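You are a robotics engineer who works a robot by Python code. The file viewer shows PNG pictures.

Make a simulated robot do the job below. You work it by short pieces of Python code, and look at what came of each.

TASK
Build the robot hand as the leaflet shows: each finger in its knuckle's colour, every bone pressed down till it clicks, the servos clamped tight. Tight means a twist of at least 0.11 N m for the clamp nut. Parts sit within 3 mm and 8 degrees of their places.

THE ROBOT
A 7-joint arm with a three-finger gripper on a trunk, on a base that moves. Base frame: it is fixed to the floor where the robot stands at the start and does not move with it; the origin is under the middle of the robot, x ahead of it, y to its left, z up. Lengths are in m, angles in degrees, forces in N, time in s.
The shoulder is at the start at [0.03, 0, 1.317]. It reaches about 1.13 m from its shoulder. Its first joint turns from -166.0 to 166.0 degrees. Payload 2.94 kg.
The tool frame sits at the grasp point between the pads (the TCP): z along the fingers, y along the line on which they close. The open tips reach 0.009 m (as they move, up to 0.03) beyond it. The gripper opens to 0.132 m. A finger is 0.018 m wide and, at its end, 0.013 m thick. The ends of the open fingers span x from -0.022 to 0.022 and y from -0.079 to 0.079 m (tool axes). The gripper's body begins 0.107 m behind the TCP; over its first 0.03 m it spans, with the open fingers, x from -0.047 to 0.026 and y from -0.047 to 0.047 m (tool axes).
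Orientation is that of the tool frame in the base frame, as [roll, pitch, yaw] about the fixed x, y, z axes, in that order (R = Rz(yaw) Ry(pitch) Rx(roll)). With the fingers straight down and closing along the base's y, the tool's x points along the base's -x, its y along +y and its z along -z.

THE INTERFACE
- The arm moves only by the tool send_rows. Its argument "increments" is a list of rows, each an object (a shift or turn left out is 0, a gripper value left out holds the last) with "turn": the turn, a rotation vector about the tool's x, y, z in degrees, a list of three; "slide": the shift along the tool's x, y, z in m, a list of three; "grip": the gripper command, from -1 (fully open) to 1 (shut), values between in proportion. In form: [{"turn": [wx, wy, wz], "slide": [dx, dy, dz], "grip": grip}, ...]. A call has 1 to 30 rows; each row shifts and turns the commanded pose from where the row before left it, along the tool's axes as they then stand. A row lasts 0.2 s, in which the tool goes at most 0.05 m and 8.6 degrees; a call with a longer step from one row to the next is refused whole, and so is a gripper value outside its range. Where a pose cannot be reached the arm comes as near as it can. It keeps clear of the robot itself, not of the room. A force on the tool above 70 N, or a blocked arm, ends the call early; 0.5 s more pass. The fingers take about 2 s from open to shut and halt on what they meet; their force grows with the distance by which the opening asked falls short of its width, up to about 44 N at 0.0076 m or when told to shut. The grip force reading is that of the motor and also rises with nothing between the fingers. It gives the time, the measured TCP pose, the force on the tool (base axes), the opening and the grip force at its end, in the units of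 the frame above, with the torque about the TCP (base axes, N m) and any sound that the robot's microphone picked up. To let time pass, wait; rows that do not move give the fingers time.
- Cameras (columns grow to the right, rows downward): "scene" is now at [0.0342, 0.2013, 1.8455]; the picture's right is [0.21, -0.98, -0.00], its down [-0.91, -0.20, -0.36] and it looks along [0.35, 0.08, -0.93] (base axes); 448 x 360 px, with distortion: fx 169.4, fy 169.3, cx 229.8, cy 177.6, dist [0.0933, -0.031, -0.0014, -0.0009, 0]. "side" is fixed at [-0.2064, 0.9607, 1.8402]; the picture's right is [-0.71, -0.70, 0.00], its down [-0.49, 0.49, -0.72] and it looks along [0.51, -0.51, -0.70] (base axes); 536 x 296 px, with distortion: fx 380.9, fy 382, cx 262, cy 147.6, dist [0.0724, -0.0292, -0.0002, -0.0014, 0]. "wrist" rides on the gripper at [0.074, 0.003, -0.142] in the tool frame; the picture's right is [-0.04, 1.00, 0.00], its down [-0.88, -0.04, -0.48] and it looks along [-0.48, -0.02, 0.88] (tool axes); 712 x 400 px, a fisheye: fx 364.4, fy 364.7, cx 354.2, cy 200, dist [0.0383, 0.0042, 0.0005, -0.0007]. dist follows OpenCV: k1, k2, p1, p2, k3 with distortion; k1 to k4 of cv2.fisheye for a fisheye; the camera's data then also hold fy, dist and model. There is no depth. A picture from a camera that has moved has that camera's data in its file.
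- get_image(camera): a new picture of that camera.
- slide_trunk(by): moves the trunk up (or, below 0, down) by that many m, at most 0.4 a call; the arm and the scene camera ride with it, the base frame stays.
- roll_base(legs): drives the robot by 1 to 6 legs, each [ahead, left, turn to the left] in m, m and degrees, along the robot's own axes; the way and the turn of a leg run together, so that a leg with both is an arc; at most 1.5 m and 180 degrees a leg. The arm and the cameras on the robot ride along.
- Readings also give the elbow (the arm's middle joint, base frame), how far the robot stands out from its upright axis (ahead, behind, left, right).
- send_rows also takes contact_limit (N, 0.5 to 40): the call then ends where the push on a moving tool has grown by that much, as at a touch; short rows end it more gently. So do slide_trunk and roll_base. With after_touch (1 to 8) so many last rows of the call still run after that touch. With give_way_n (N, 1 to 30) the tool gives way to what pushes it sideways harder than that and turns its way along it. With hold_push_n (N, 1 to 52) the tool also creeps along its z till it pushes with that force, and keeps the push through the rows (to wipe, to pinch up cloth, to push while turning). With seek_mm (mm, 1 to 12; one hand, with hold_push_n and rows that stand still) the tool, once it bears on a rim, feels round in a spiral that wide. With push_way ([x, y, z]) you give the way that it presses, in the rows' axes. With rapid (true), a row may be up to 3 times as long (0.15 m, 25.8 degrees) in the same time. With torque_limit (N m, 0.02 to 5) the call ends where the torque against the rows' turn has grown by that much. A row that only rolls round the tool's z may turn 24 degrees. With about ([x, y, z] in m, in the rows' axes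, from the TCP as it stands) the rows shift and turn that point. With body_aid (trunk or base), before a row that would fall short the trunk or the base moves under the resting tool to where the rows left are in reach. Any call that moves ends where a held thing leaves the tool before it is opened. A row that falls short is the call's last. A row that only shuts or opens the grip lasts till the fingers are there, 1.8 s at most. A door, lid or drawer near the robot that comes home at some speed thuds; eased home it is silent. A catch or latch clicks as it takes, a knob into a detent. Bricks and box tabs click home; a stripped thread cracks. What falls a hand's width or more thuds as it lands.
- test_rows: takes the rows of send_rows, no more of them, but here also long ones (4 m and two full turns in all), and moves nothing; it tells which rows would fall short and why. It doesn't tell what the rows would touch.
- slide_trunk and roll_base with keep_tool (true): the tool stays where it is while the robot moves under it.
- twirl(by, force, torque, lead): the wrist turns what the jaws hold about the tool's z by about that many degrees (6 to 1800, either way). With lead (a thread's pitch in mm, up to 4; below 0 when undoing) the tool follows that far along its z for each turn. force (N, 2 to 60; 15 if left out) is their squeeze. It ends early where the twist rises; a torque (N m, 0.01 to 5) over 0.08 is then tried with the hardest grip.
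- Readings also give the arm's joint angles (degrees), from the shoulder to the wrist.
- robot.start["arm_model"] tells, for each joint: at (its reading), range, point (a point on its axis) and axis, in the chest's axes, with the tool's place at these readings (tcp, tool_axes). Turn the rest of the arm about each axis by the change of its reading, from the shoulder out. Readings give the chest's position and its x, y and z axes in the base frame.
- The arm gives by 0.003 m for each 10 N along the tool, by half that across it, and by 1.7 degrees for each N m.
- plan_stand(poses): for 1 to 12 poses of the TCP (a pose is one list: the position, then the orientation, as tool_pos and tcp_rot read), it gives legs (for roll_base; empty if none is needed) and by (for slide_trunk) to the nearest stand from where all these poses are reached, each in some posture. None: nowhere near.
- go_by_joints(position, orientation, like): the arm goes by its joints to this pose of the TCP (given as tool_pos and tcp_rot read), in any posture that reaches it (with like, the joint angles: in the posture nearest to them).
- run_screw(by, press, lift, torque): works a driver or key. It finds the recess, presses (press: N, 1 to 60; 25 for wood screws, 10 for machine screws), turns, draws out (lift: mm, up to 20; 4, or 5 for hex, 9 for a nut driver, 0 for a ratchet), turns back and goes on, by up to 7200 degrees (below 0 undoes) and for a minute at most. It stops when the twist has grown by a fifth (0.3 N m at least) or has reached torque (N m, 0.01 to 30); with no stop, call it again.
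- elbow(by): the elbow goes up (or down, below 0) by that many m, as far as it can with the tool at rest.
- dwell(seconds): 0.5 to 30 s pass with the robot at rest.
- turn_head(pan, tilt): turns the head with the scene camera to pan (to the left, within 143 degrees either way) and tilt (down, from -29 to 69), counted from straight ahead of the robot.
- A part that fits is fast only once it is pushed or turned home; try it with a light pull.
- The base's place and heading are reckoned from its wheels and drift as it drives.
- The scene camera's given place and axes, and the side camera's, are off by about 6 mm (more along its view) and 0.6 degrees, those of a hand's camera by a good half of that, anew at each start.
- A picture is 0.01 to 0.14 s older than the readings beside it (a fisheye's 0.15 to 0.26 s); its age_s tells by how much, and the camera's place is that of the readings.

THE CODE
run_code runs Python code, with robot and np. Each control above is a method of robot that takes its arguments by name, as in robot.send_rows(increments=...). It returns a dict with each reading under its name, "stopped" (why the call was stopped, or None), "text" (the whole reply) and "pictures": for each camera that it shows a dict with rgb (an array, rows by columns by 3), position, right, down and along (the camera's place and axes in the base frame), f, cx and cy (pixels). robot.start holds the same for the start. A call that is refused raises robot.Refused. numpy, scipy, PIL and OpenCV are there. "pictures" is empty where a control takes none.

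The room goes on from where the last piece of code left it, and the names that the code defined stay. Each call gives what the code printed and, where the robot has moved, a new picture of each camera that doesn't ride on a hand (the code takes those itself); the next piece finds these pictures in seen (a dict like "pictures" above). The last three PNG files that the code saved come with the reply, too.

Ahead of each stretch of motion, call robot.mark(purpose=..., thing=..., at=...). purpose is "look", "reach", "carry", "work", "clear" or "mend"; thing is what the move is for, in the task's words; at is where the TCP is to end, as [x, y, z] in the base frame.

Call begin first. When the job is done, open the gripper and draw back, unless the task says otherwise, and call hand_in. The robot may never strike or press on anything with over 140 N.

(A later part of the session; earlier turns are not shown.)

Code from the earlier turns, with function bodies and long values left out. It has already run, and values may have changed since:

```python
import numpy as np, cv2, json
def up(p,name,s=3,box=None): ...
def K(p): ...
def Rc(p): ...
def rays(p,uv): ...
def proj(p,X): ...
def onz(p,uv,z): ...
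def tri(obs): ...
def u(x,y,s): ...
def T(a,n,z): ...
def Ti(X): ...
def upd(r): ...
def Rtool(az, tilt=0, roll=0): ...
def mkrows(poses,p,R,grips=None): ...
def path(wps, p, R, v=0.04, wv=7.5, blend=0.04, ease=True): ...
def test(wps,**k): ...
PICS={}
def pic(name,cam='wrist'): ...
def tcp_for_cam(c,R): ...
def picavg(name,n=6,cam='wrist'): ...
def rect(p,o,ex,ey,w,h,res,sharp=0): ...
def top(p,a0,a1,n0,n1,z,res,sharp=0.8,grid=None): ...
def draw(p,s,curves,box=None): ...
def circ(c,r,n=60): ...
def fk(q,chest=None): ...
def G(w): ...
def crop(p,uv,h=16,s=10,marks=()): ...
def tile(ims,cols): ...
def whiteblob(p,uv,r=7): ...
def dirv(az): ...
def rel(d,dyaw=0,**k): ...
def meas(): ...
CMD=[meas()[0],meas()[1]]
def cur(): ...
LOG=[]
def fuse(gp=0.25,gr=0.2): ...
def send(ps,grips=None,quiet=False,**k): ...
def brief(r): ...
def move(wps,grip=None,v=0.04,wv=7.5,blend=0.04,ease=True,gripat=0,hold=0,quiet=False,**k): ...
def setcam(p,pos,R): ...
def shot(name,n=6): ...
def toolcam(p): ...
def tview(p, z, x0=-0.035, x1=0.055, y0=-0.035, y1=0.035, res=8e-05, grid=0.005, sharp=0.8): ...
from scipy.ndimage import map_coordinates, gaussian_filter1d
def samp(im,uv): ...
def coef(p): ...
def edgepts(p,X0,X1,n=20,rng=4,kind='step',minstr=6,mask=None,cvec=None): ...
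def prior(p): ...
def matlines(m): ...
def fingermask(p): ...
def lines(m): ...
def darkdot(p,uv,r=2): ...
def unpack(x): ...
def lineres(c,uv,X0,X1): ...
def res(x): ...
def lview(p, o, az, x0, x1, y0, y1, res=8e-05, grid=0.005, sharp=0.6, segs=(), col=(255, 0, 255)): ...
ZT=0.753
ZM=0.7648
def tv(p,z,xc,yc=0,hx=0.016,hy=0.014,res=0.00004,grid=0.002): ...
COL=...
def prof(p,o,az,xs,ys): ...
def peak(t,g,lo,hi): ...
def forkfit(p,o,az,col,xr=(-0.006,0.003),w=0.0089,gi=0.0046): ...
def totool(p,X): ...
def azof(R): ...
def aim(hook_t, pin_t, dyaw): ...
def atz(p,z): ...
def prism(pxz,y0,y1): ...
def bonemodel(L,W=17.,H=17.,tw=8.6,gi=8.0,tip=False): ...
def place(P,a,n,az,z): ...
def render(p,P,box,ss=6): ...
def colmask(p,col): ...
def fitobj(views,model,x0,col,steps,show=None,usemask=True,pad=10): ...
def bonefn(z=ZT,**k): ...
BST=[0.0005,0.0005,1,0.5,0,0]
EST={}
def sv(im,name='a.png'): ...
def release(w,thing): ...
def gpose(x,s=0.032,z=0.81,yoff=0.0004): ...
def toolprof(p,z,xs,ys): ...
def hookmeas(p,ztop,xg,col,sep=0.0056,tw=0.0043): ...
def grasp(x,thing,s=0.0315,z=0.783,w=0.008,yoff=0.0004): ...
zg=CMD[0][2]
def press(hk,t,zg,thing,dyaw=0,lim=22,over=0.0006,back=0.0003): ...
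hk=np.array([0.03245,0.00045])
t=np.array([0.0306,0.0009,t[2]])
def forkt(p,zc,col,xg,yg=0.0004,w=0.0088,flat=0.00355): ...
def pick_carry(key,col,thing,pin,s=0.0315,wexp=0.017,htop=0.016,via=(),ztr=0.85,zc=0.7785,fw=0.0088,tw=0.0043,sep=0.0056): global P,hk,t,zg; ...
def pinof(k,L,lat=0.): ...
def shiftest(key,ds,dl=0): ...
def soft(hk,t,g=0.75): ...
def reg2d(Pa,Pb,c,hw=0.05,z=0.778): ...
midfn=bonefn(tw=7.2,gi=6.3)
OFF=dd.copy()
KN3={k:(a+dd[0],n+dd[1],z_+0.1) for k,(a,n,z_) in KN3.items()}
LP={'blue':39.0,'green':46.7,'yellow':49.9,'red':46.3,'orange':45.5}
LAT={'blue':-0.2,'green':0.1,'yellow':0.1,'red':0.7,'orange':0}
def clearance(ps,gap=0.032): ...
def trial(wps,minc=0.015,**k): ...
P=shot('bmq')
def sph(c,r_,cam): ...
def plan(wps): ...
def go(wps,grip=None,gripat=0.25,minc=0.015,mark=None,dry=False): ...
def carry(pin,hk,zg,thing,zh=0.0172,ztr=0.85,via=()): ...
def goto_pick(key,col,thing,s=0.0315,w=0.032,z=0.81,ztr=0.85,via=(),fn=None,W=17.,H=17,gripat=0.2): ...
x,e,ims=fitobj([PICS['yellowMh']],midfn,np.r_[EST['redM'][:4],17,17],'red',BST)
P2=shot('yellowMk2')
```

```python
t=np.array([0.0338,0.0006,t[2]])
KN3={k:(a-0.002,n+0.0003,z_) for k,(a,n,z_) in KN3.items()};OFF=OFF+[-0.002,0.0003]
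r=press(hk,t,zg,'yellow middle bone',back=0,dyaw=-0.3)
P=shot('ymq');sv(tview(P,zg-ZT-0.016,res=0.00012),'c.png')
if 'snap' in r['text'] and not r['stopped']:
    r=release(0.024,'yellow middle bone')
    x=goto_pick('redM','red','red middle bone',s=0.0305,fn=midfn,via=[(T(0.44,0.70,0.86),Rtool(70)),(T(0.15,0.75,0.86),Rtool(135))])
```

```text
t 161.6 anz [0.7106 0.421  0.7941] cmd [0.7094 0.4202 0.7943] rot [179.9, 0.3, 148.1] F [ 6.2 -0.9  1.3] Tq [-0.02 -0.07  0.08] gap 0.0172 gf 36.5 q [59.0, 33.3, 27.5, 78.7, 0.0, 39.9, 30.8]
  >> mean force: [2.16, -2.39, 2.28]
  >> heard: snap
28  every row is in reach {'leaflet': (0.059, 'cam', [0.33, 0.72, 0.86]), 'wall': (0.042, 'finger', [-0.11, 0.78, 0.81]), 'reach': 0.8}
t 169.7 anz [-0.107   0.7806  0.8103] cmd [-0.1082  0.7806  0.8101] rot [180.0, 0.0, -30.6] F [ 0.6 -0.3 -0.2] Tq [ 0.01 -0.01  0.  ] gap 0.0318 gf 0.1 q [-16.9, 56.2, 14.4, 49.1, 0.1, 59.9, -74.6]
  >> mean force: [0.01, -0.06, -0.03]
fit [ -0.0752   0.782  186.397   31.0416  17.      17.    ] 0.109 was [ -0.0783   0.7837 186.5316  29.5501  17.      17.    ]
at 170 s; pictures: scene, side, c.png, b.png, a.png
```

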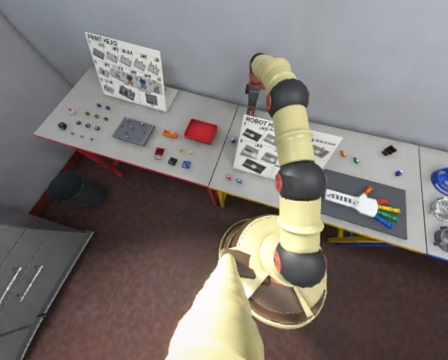

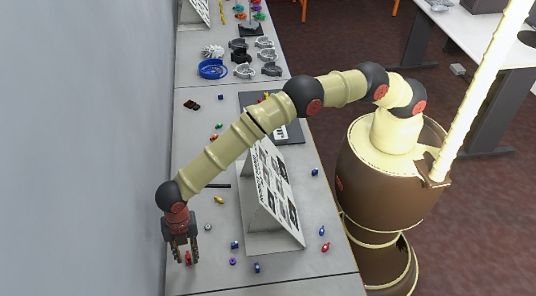

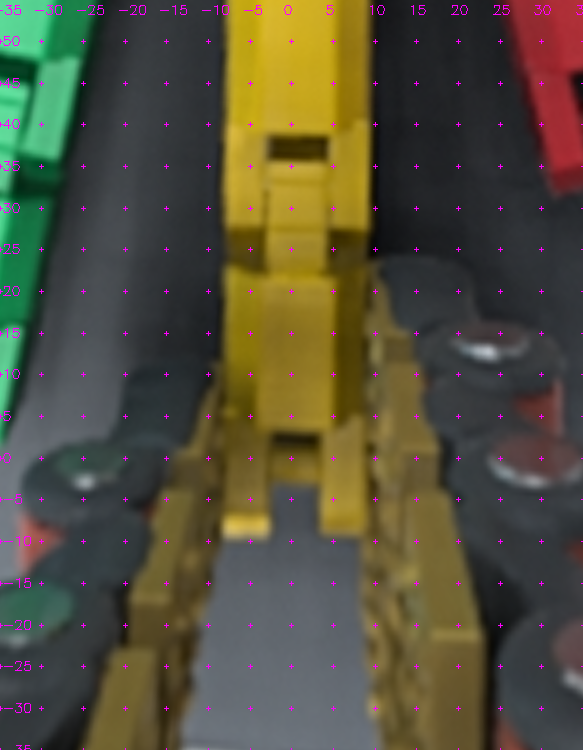

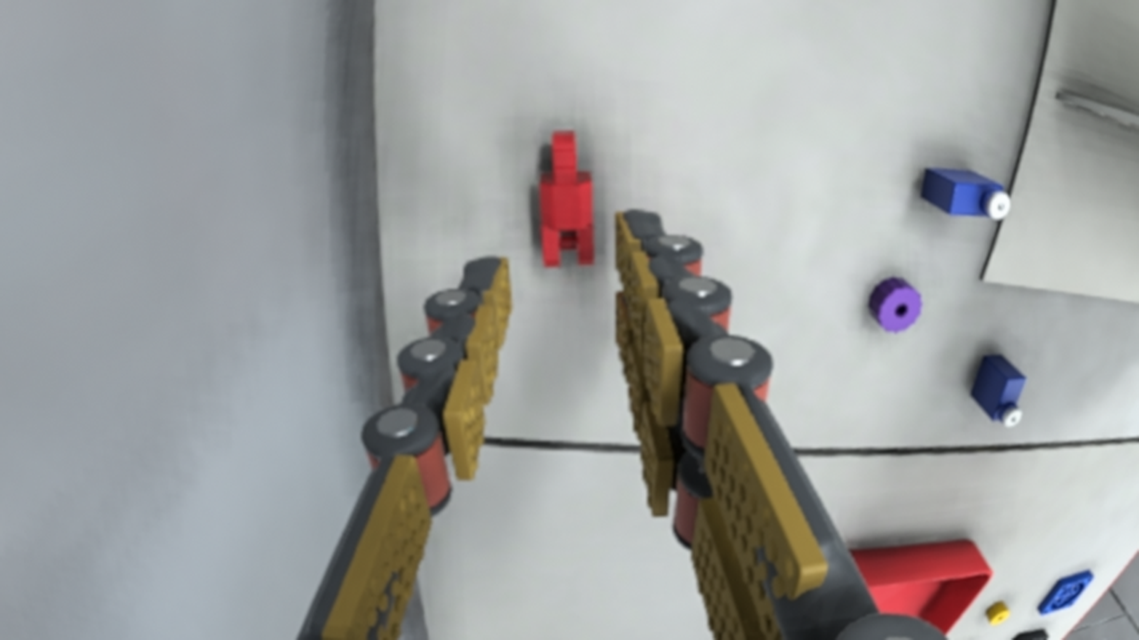

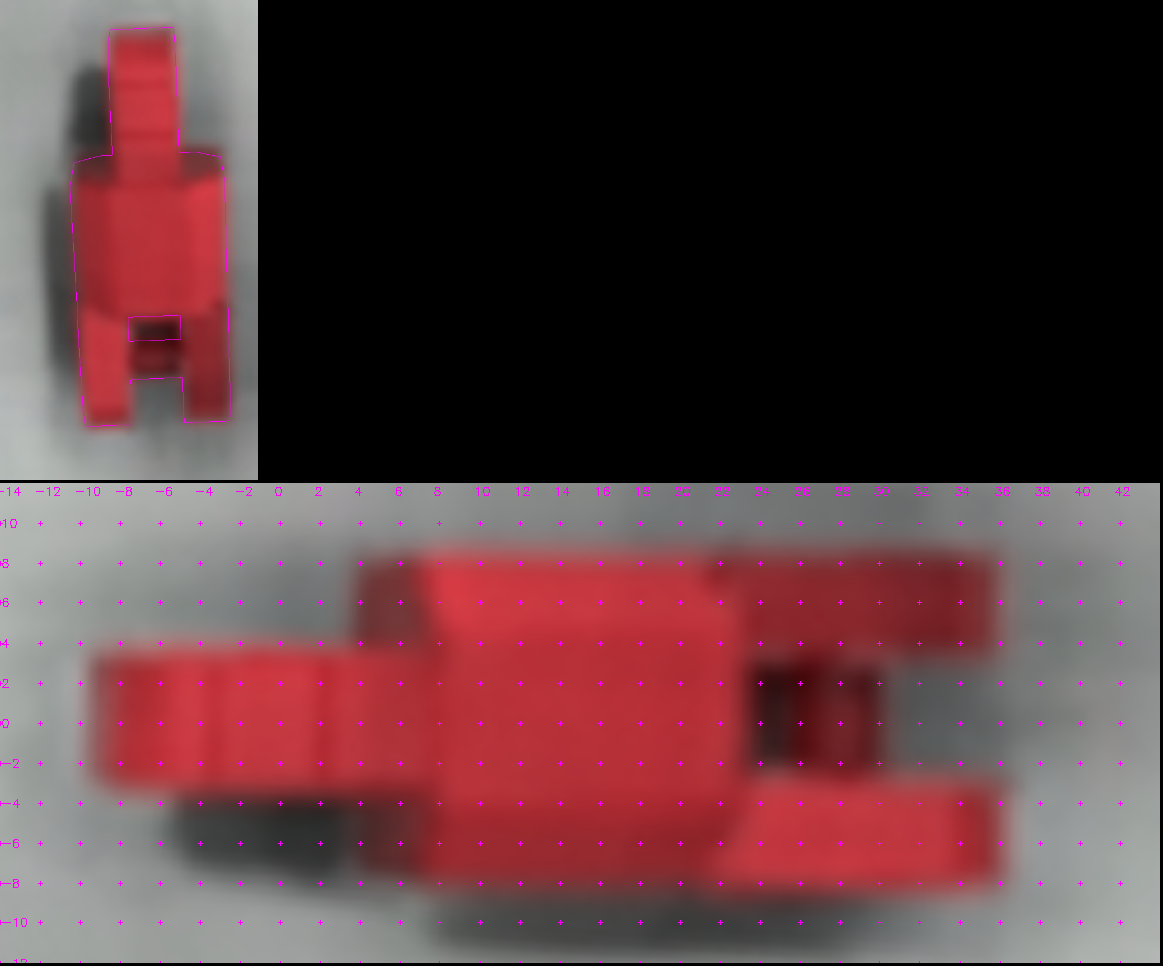

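```python
def forkt(p,zc,col,xg,yg=0.0004,w=0.0088,flat=0.00355):
    z=CMD[0][2]-zc
    ys=np.arange(-0.016,0.017,0.00005);v=toolprof(p,z,np.linspace(xg+0.002,xg+0.008,15),ys);v=(v@COL[col]).mean(0);g=gaussian_filter1d(v,4,order=1)
    k=int(round(w/0.00005));yc=peak(ys,np.roll(g,k)-np.roll(g,-k),yg-0.004,yg+0.004)
    yl,yr=peak(ys,g,yc-w-0.0008,yc-w+0.0008),peak(ys,-g,yc+w-0.0008,yc+w+0.0008);yc=(yl+yr)/2
    xs=np.arange(xg-0.014,xg+0.018,0.00005);G2=[]
    v=toolprof(p,z,xs,yc+np.linspace(-0.002,0.002,7)).mean((1,2));xb=peak(xs,gaussian_filter1d(v,5,order=1),xg+0.0045,xg+0.013)
    for sg in(-1,1):
        v=toolprof(p,z,xs,yc+sg*(w-0.0016)+np.linspace(-0.0006,0.0006,5)).mean(1);G2.append(gaussian_filter1d(v.mean(1),5,order=1))
    f=[peak(xs,g,xb-0.011-0.0012,xb-0.011+0.0012) for g in(G2[0],G2[1],G2[0]+G2[1])]
    print('fork y %.2f (w %.2f) flats %.2f %.2f both %.2f -> %.2f; body end %.2f -> %.2f'%(yc*1e3,(yr-yl)*1e3,f[0]*1e3,f[1]*1e3,f[2]*1e3,(f[2]+flat)*1e3,xb*1e3,xb*1e3-7.4))
    return np.array([(f[2]+flat+xb-0.0074)/2,yc,z])
shiftest('redM',-0.0006,0.0001)
pick_carry('redM','red','red middle bone',pinof('red',LP['red'],LAT['red']),s=0.0305,tw=0.0036,fw=0.0086,zc=0.779,via=[(T(0.15,0.75,0.86),Rtool(140)),(T(0.44,0.70,0.86),Rtool(80))])
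```

```text
t 172.2 anz [-0.1046  0.7804  0.7845] cmd [-0.1049  0.7793  0.7834] rot [179.9, -0.1, -30.6] F [-0.2 -0.1  0.1] Tq [0.   0.01 0.  ] gap 0.0172 gf 34.4 q [-16.8, 57.7, 15.1, 48.9, 0.0, 58.0, -74.7]
  >> mean force: [0.09, -0.04, -0.23]
hook x 29.24 (lines 26.45 32.03) y 0.56 (w 7.43)
29  every row is in reach {'leaflet': (0.064, 'cam', [0.32, 0.72, 0.86]), 'wall': (0.043, 'finger', [-0.1, 0.78, 0.8]), 'reach': 0.791}
t 178.9 anz [0.6956 0.4646 0.8121] cmd [0.6958 0.4651 0.8123] rot [179.6, 0.0, 162.3] F [-0.2 -0.6 -0.2] Tq [0.02 0.02 0.01] gap 0.0172 gf 34.0 q [55.2, 33.2, 27.8, 75.4, 0.5, 43.3, 20.1]
  >> mean force: [-0.13, -0.06, -0.16]
hook x 29.14 (lines 26.42 31.84) y 0.53 (w 7.51)
fork y 0.36 (w 17.63) flats 25.14 24.97 both 25.05 -> 28.60; body end 36.20 -> 28.80
hook [0.0291 0.0006] pin [0.0287 0.0004 0.0333]
at 179 s; pictures: scene, side, a.png, b.png
```

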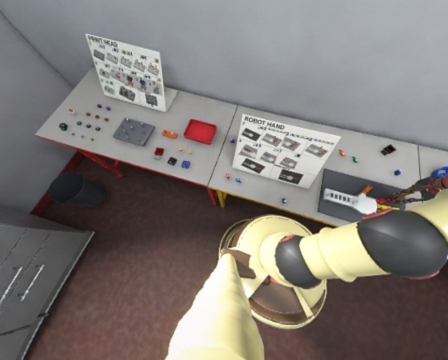

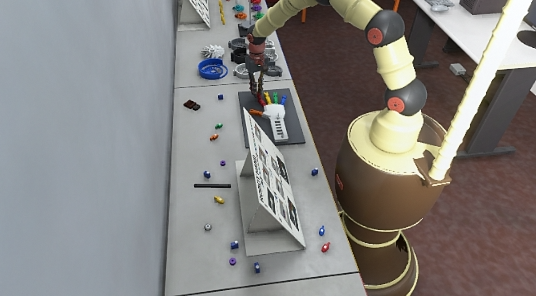

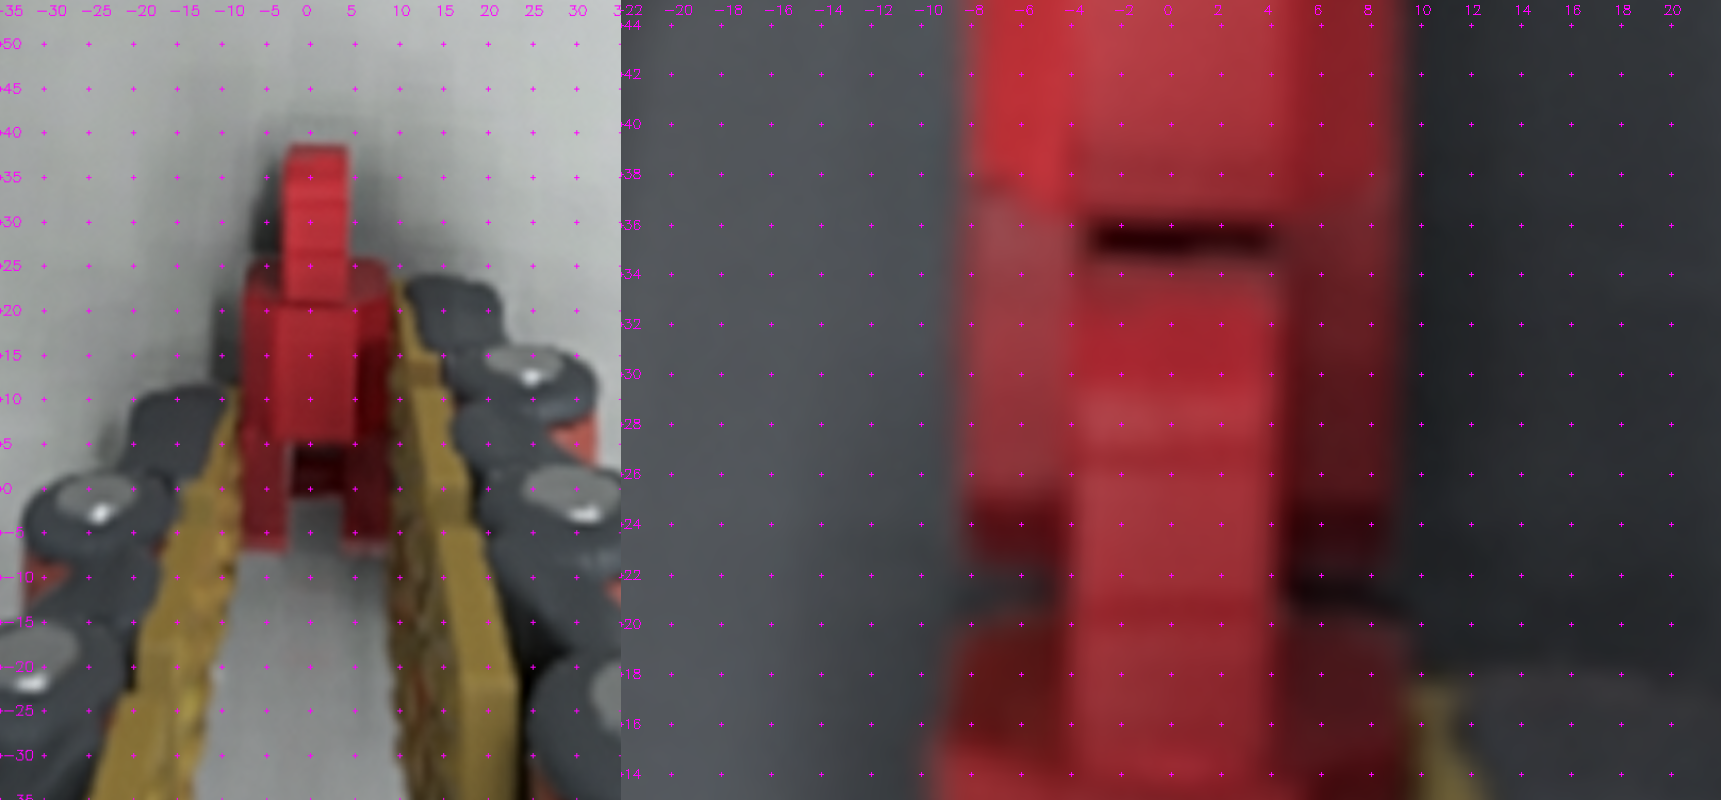

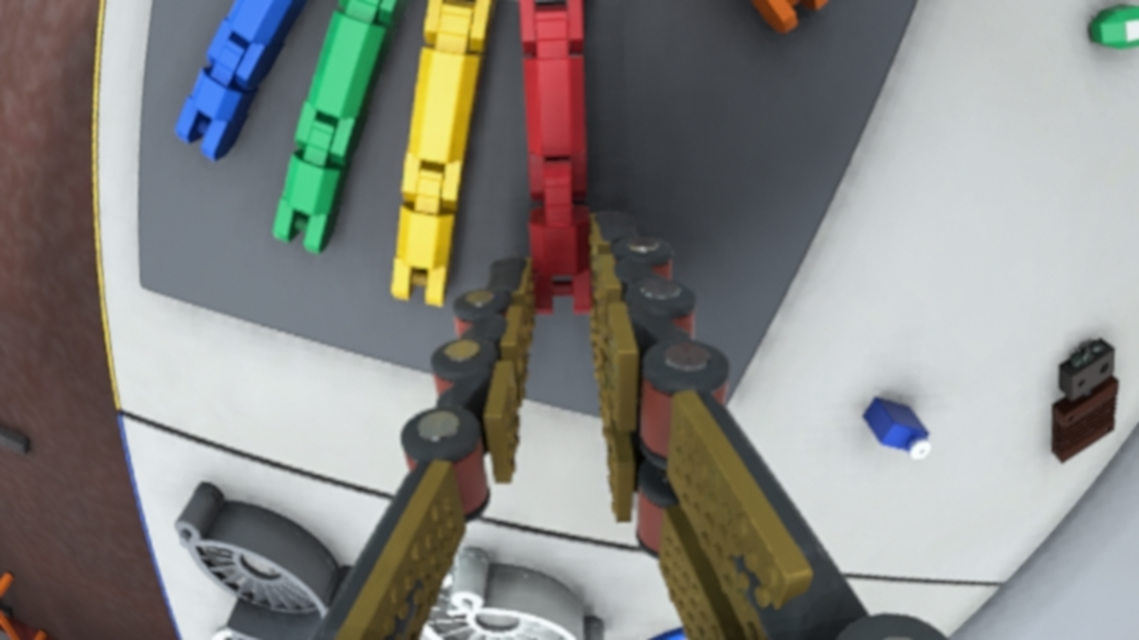

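```python
r=press(hk,soft(hk,t,0.8),zg,'red middle bone',back=0)
P=shot('rmq');sv(tview(P,zg-ZT-0.016,res=0.00012),'c.png')
def tipmodel(L,W=16.4,H=16.,tw=5.6):
    P_=bonemodel(30,W,H,tw)[:3]
    def octa(x,w,h,c=4.): return [[x,sy*y,z] for sy in(-1,1) for y,z in((w/2-c*0.7,0),(w/2,c*0.7),(w/2,h-c*0.85),(w/2-c,h))]
    return P_+[np.array(octa(8.3,W,H)+octa(L-10,W-0.8,H)+[[L,sy*3.8,z] for sy in(-1,1) for z in(3,11)])*1e-3]
def tipfn(tw=5.6): return lambda x: place(tipmodel(x[3],x[4],x[5],tw),x[0],x[1],x[2],ZT)
_cm=colmask
def colmask(p,col):
    m=_cm(p,col)
    if p.get('fill',True) and col in('blue','green','yellow','red','orange') and FILL:
        b=(m>0.5).astype(np.uint8);b=cv2.morphologyEx(b,cv2.MORPH_CLOSE,np.ones((3,3),np.uint8));cs,_=cv2.findContours(b,cv2.RETR_EXTERNAL,cv2.CHAIN_APPROX_NONE);f=np.zeros_like(b);cv2.drawContours(f,cs,-1,1,-1)
        m=np.maximum(m,cv2.erode(f,np.ones((3,3),np.uint8)).astype(np.float32))
    return m
FILL=True;allim=[]
for nm,col,x0,vs,tw in(('greenT','green',[0.511,0.665,-52,34],['b1h'],5.6),('orangeT','orange',[0.441,0.69,-50,41],['b1h'],7.2),('yellowT','yellow',[0.135,0.686,222,36],['blueMh'],5.6),('blueT','blue',[-0.042,0.335,150,31],['side1'],5.6),('redT','red',[-0.106,0.333,130,34],['side1'],5.6)):
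    x,e,ims=fitobj([PICS[v] for v in vs],tipfn(tw),x0+[16.4,16],col,[0.0007,0.0007,1.5,0.7,0,0],usemask=False,pad=6);EST[nm]=x;print(nm,x,round(e,3));allim+=ims
sv(tile(allim,5))
```

```text
t 181.0 anz [0.6977 0.4649 0.7966] cmd [0.6962 0.4651 0.7946] rot [-180.0, 0.3, 162.4] F [ 3.4 -0.5  3.3] Tq [-0.12 -0.12  0.05] gap 0.0172 gf 34.0 q [55.1, 34.4, 28.3, 74.8, -0.2, 41.9, 20.6]
  >> mean force: [3.56, -1.68, 3.76]
  >> heard: snap
greenT [  0.5108   0.6647 -51.005   31.4733  16.4     16.    ] 0.066
orangeT [  0.4393   0.6887 -47.3211  36.0992  16.4     16.    ] 0.061
yellowT [  0.1342   0.6873 226.6079  33.6975  16.4     16.    ] 0.196
blueT [ -0.0505   0.3402 155.4564  23.0369  16.4     16.    ] 0.06
redT [ -0.1112   0.3373 128.7971  29.8071  16.4     16.    ] 0.061
at 181 s; pictures: scene, side, c.png, a.png
```

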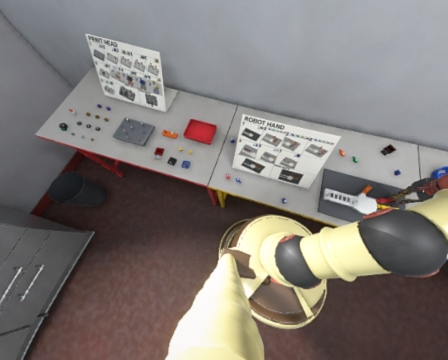

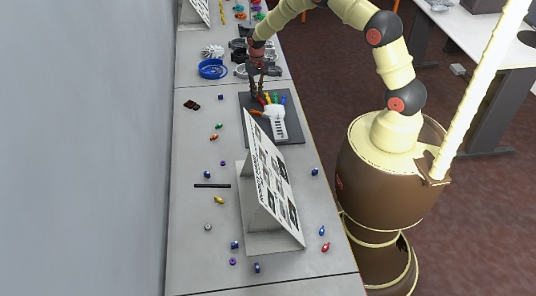

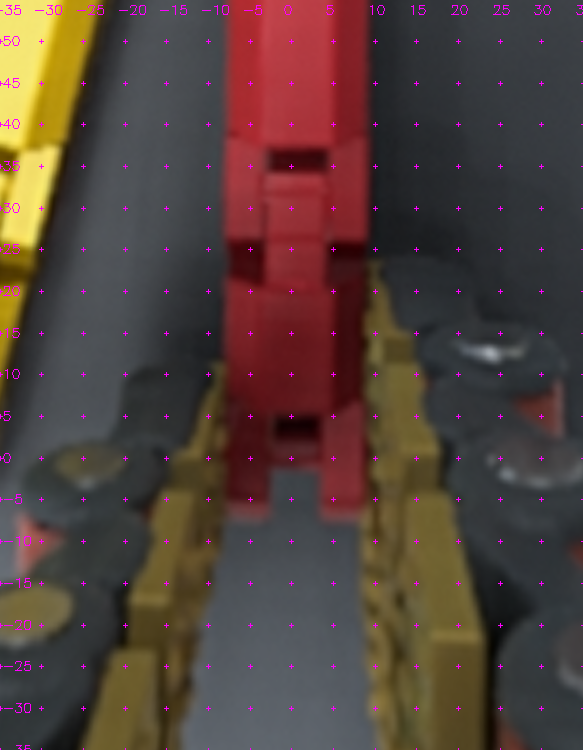

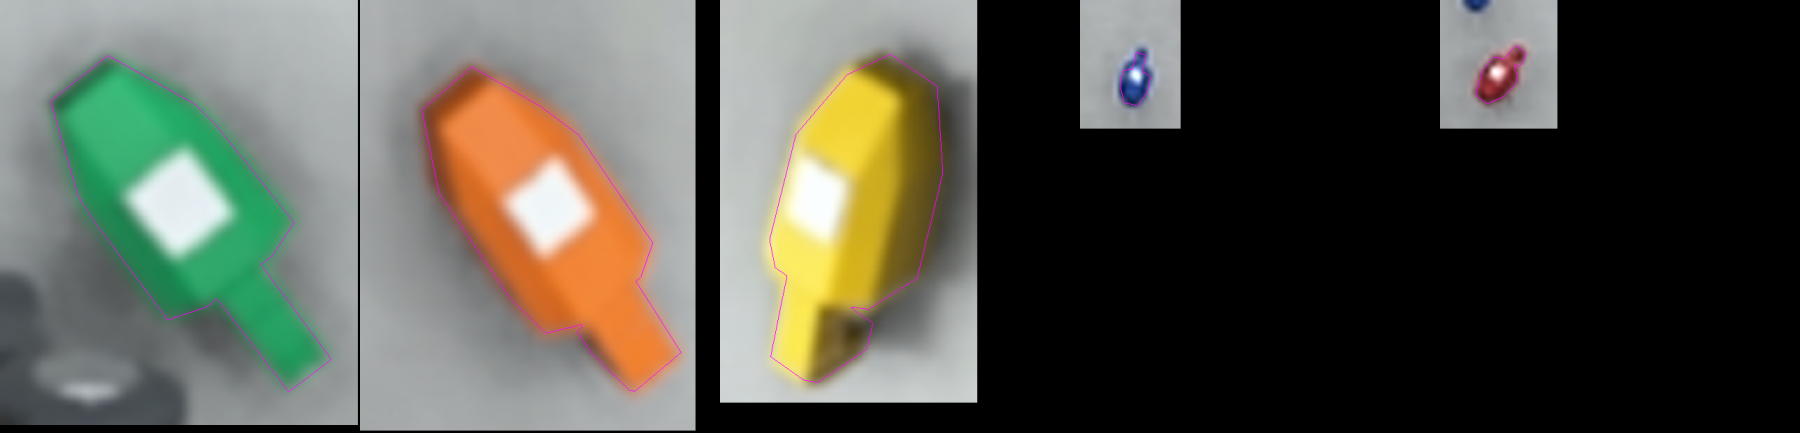

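```python
LM={'blue':27.9,'green':32.5,'yellow':34.8,'red':31.7}
ims=[]
for v in('yellowMk','redMk'):
    for k in('blue','green','yellow'):
        if v=='yellowMk' and k=='yellow': ims.append(np.zeros((9,9,3),np.uint8));continue
        a,n,z_=pinof(k,LP[k]+LM[k],LAT[k]);ims.append(lview(PICS[v],T(a,n,0.779),z_,-0.042,0.014,-0.012,0.012,res=0.0001,grid=0.002))
sv(tile(ims,3),'c.png')
for k in('greenT','orangeT'): EST[k][:2]+=OFF
r=release(0.024,'red middle bone')
x=goto_pick('orangeT','orange','orange tip',s=0.030,fn=tipfn(7.2),W=16.4,H=16)
```

```text
15  every row is in reach {'leaflet': (0.122, 'arm', [0.46, 0.66, 0.81]), 'wall': (0.123, 'cam', [0.46, 0.66, 0.81]), 'reach': 0.678}
t 185.4 anz [0.4624 0.6644 0.8091] cmd [0.462  0.6644 0.8098] rot [-179.9, -0.3, 95.7] F [-1.  -0.  -0.4] Tq [-0.01 -0.01  0.01] gap 0.0323 gf 0.0 q [28.8, 36.1, 26.6, 71.8, 0.5, 45.2, 113.0]
  >> mean force: [-0.08, 0.33, -0.27]
fit [  0.4486   0.6863 -48.5353  33.893   16.4     16.    ] 0.078 was [  0.4419   0.6868 -47.3211  36.0992  16.4     16.    ]
at 185 s; pictures: scene, side, c.png, b.png, a.png
```

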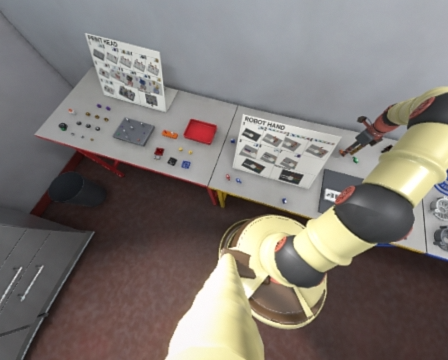

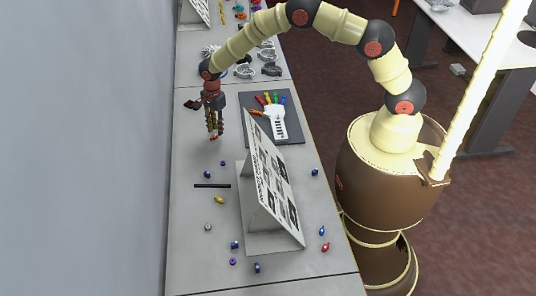

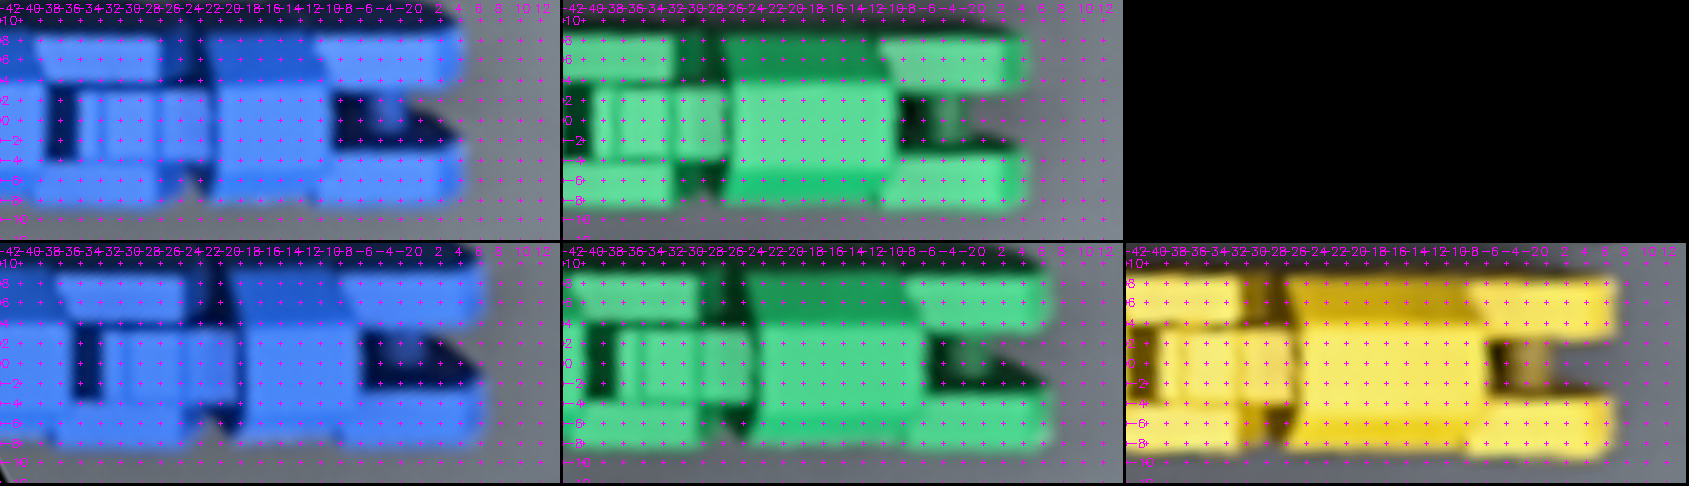

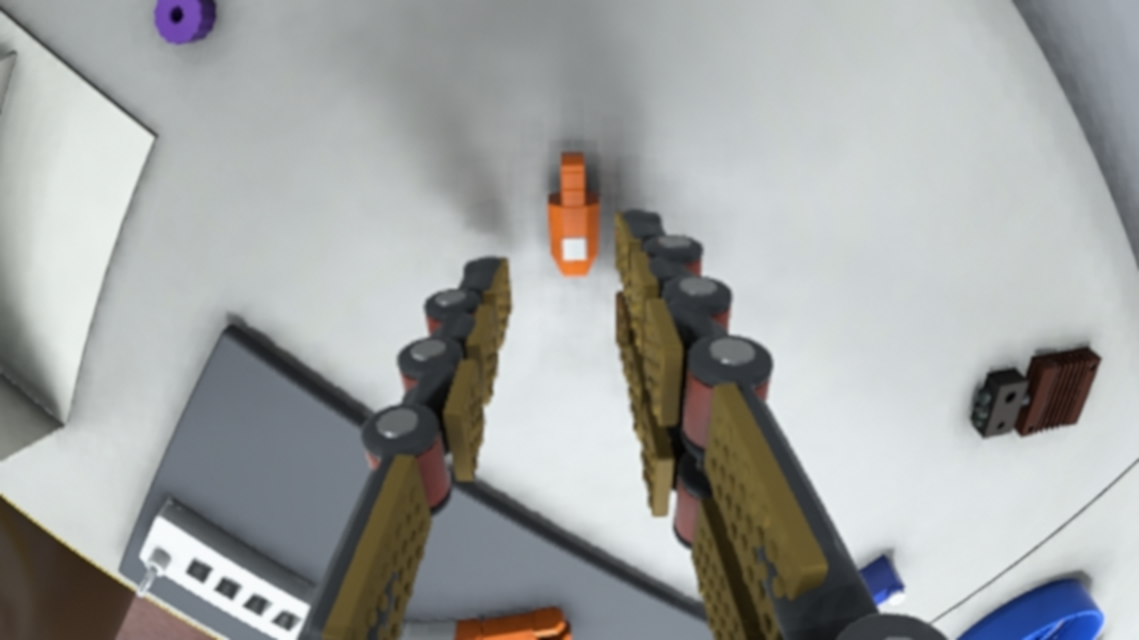

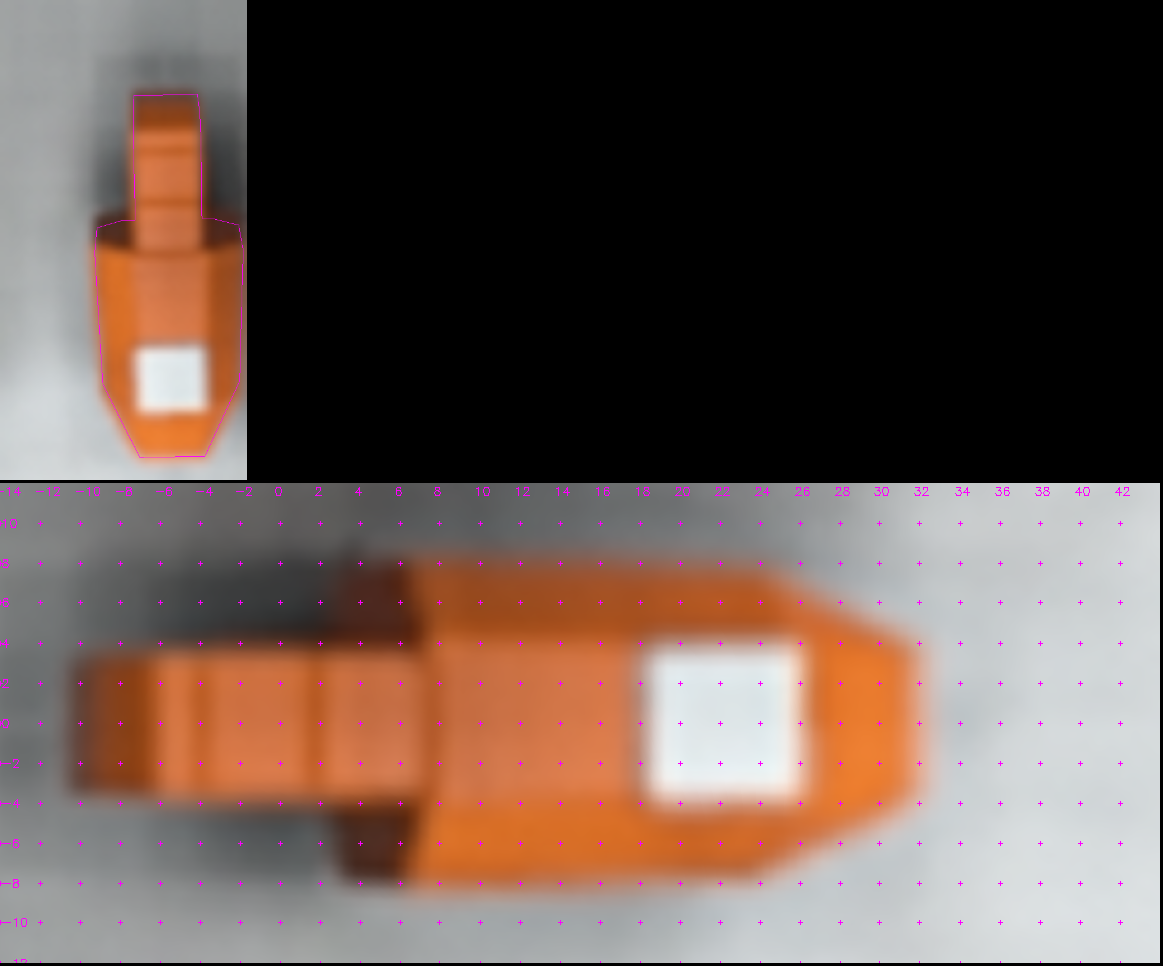

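```python
def nailmeas(p,ztop,xg,yg=0.0004):
    xs=np.arange(xg-0.008,xg+0.008,0.0001);ys=np.arange(yg-0.007,yg+0.007,0.0001);v=toolprof(p,ztop,xs,ys).min(2)
    m=v>(v.max()+np.percentile(v,15))/2;n,lab=cv2.connectedComponents(m.astype(np.uint8));l=np.bincount(lab[m]).argmax();i,j=np.nonzero(lab==l)
    return np.array([xs[i].mean(),ys[j].mean()]),np.ptp(xs[i]),np.ptp(ys[j])
def tipgrasp(key,col,thing,s=0.0297,tw=0.0028,nail=0.022):
    global hk,zg,P,skew
    r=grasp(EST[key],thing,s=s,w=0.006)
    P=shot(key+'g');zg=CMD[0][2];hk=hookmeas(P,zg-ZT-0.016,s,col,tw=tw);nl,lx,ly=nailmeas(P,zg-ZT-0.0165,hk[0]-nail)
    skew=np.degrees(np.arctan2(nl[1]-hk[1],hk[0]-nl[0]));print('nail',nl*1e3,lx,ly,'skew',skew)
    sv(tview(P,zg-ZT-0.016,-0.012,0.046,-0.024,0.024,res=0.00006,grid=0.002));return r
shiftest('orangeT',-0.0012,-0.0001)
r=tipgrasp('orangeT','orange','orange tip',tw=0.0036,nail=0.0235)
```

```text
t 188.1 anz [0.4672 0.6657 0.7828] cmd [0.4671 0.6649 0.783 ] rot [-179.7, -0.1, 94.2] F [-0.1  0.9  0. ] Tq [-0.01  0.03 -0.03] gap 0.0161 gf 36.7 q [29.1, 38.5, 27.1, 70.5, 0.5, 43.7, 114.2]
  >> mean force: [-0.03, -0.04, -0.09]
hook x 29.21 (lines 26.38 32.04) y -1.01 (w 7.51)
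nail [6.2165 0.3324] 0.008099999999999986 0.00780000000000002 skew 3.347955580652061
at 188 s; pictures: scene, side, a.png
```

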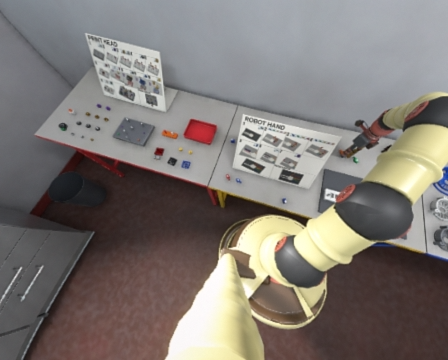

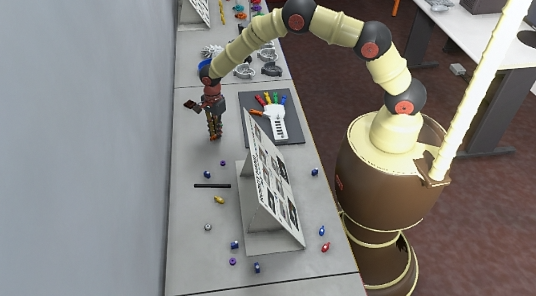

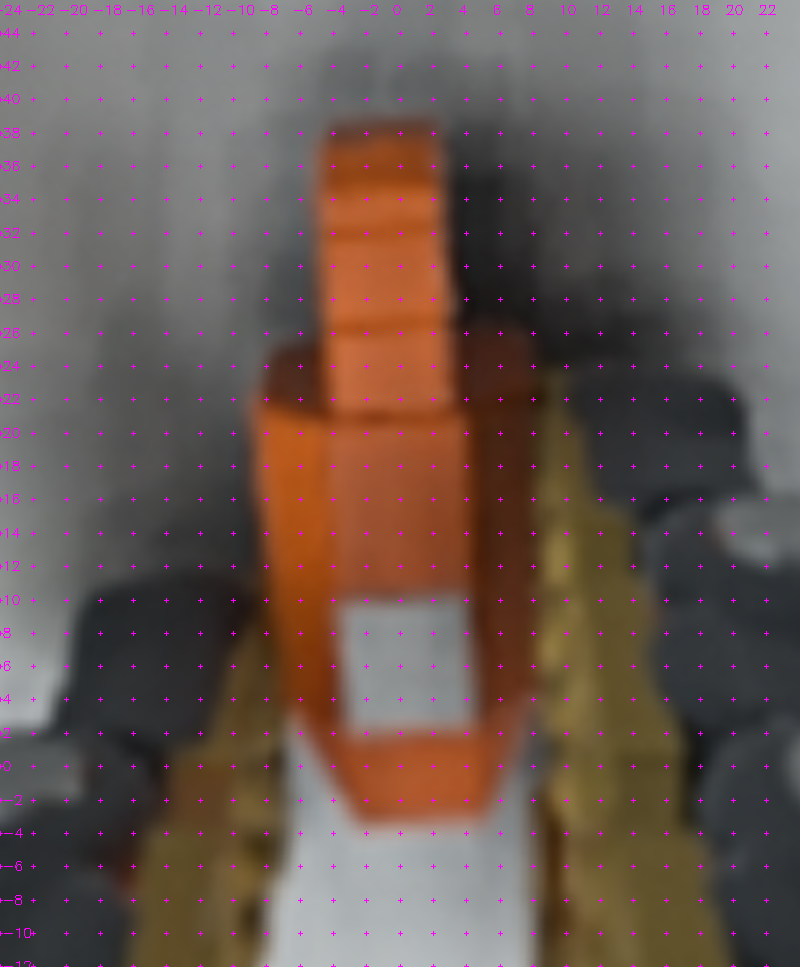

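```python
def tipcarry(key,col,thing,pin,tw=0.0028,nail=0.022,via=(),ztr=0.85):
    global hk,t,P,skew
    r=carry((pin[0],pin[1],pin[2]-skew),hk,zg,thing,via=via,ztr=ztr)
    P=shot(key+'k');h2=hookmeas(P,zg-ZT-0.016,hk[0],col,tw=tw);nl,lx,ly=nailmeas(P,zg-ZT-0.0165,hk[0]-nail);print('nail',nl*1e3,'skew',np.degrees(np.arctan2(nl[1]-h2[1],h2[0]-nl[0])))
    hk[0]=h2[0];t=forkt(P,0.779,col,hk[0],yg=hk[1],w=0.0086);t[1]+=0.005*np.tan(np.radians(skew));print('hook',hk,'pin',t)
    sv(np.concatenate([tv(P,zg-ZT-0.016,round(hk[0],3))[:800],tv(P,t[2],round(hk[0],3),hy=0.022)[:800]],1));up(P,'b.png',1.6)
KN3['orange']=(KN3['orange'][0]+0.0002,KN3['orange'][1]+0.0005,58.8)
tipcarry('orangeT','orange','orange tip',pinof('orange',45.3),tw=0.0036,nail=0.023)
```

```text
20  every row is in reach {'leaflet': (0.119, 'cam', [0.53, 0.61, 0.85]), 'wall': (0.121, 'cam', [0.47, 0.66, 0.8]), 'reach': 0.68}
t 192.2 anz [0.6039 0.5291 0.8108] cmd [0.6051 0.5283 0.8117] rot [179.9, 0.1, -161.5] F [-0.5  0.2  1.2] Tq [-0.02 -0.01 -0.02] gap 0.0161 gf 36.7 q [45.6, 30.3, 29.7, 78.3, 0.2, 41.4, -6.4]
  >> mean force: [0.21, -0.34, -0.32]
hook x 29.48 (lines 26.66 32.30) y -0.91 (w 7.19)
nail [6.6246 0.2207] skew 2.8242231706109675
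fork y -3.04 (w 17.36) flats 22.48 22.43 both 22.48 -> 26.03; body end 34.68 -> 27.28
hook [ 0.0295 -0.001 ] pin [ 0.0267 -0.0028  0.0327]
at 192 s; pictures: scene, side, a.png, b.png
```

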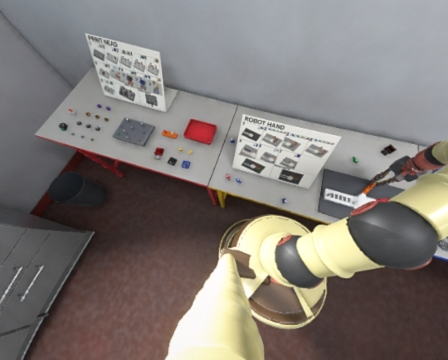

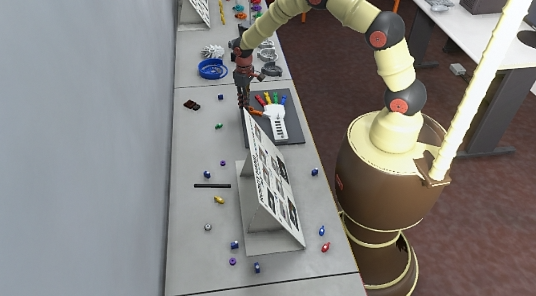

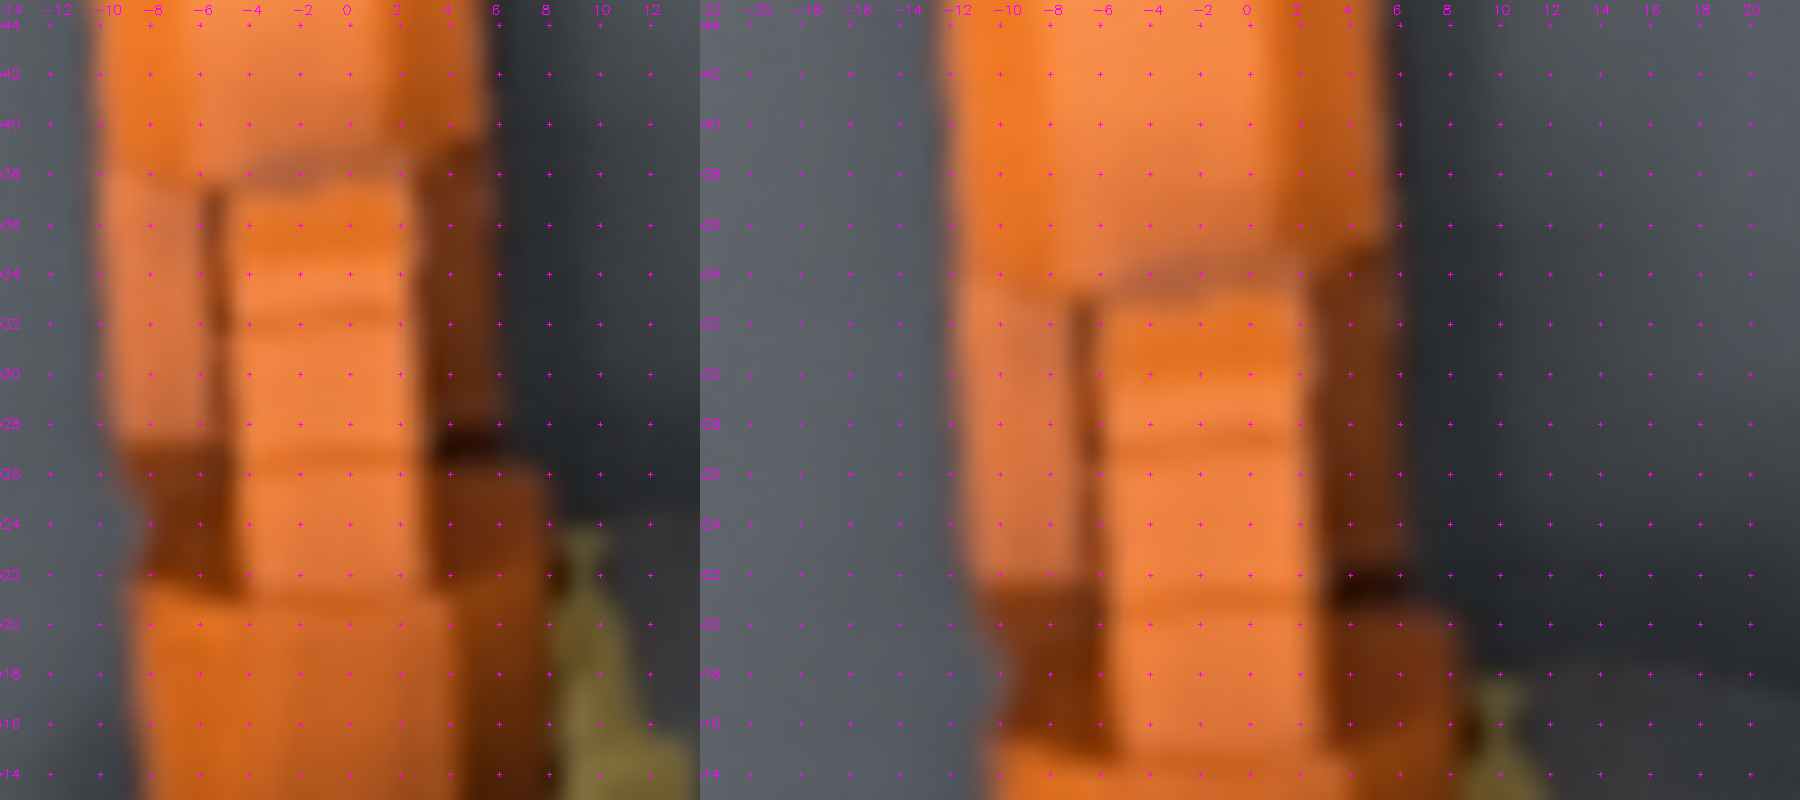

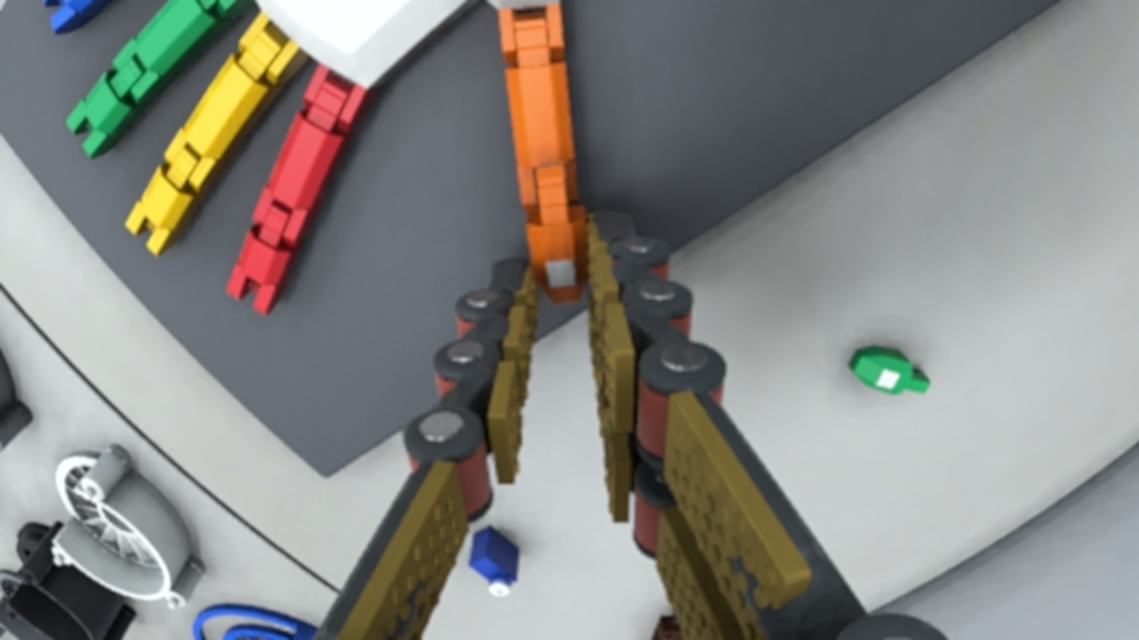

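```python
for v in('st2','redMk','orangeTk'):
    print(v,reg2d(PICS['greenMk'],PICS[v],(0.655,0.45),0.018))
hk=np.array([0.0295,-0.00095]);t=np.array([0.02555,-0.00275,t[2]])
r=press(hk,soft(hk,t,0.88),zg,'orange tip',back=0)
P=shot('otq');sv(tile([tview(P,zg-ZT-0.016),tv(P,zg-ZT-0.016,0.028)],2))
```

```text
st2 (array([ 0.0044, -0.003 ]), np.float32(0.644694), 0.9829017137203063)
Traceback (most recent call last):
  File "code61", line 3, in <module>
    print(v,reg2d(PICS['greenMk'],PICS[v],(0.655,0.45),0.018))
            ~~~~~^^^^^^^^^^^^^^^^^^^^^^^^^^^^^^^^^^^^^^^^^^^^
  File "code48", line 7, in reg2d
    for g in(31,9): cc,W=cv2.findTransformECC(ia,ib,W,cv2.MOTION_EUCLIDEAN,(3,200,1e-7),mk,g)
                         ~~~~~~~~~~~~~~~~~~~~^^^^^^^^^^^^^^^^^^^^^^^^^^^^^^^^^^^^^^^^^^^^^^^^
cv2.error: OpenCV(4.12.0) /io/opencv/modules/video/src/ecc.cpp:589: error: (-7:Iterations do not converge) The algorithm stopped before its convergence. The correlation is going to be minimized. Images may be uncorrelated or non-overlapped in function 'findTransformECC'
at 192 s; pictures: none, as the robot has not moved
```

```python
hk=np.array([0.0295,-0.00095]);t=np.array([0.02555,-0.00275,t[2]])
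r=press(hk,soft(hk,t,0.88),zg,'orange tip',back=0)
P=shot('otq');sv(tile([tview(P,zg-ZT-0.016),tv(P,zg-ZT-0.016,0.028)],2))
sv(tile([top(PICS[v],0.62,0.74,0.30,0.50,0.779,0.00025,grid=0.01) for v in('redMk','orangeTk','otq')],3),'b.png')
```

```text
t 194.4 anz [0.6092 0.5305 0.7942] cmd [0.6083 0.5303 0.7942] rot [-179.9, -0.1, -161.5] F [-0.3  3.4  1.9] Tq [-0.08  0.   -0.02] gap 0.0161 gf 36.7 q [45.6, 32.2, 29.9, 77.1, 0.1, 40.6, -6.3]
  >> mean force: [1.09, 2.27, 3.16]
  >> heard: snap
at 194 s; pictures: scene, side, a.png, b.png
```

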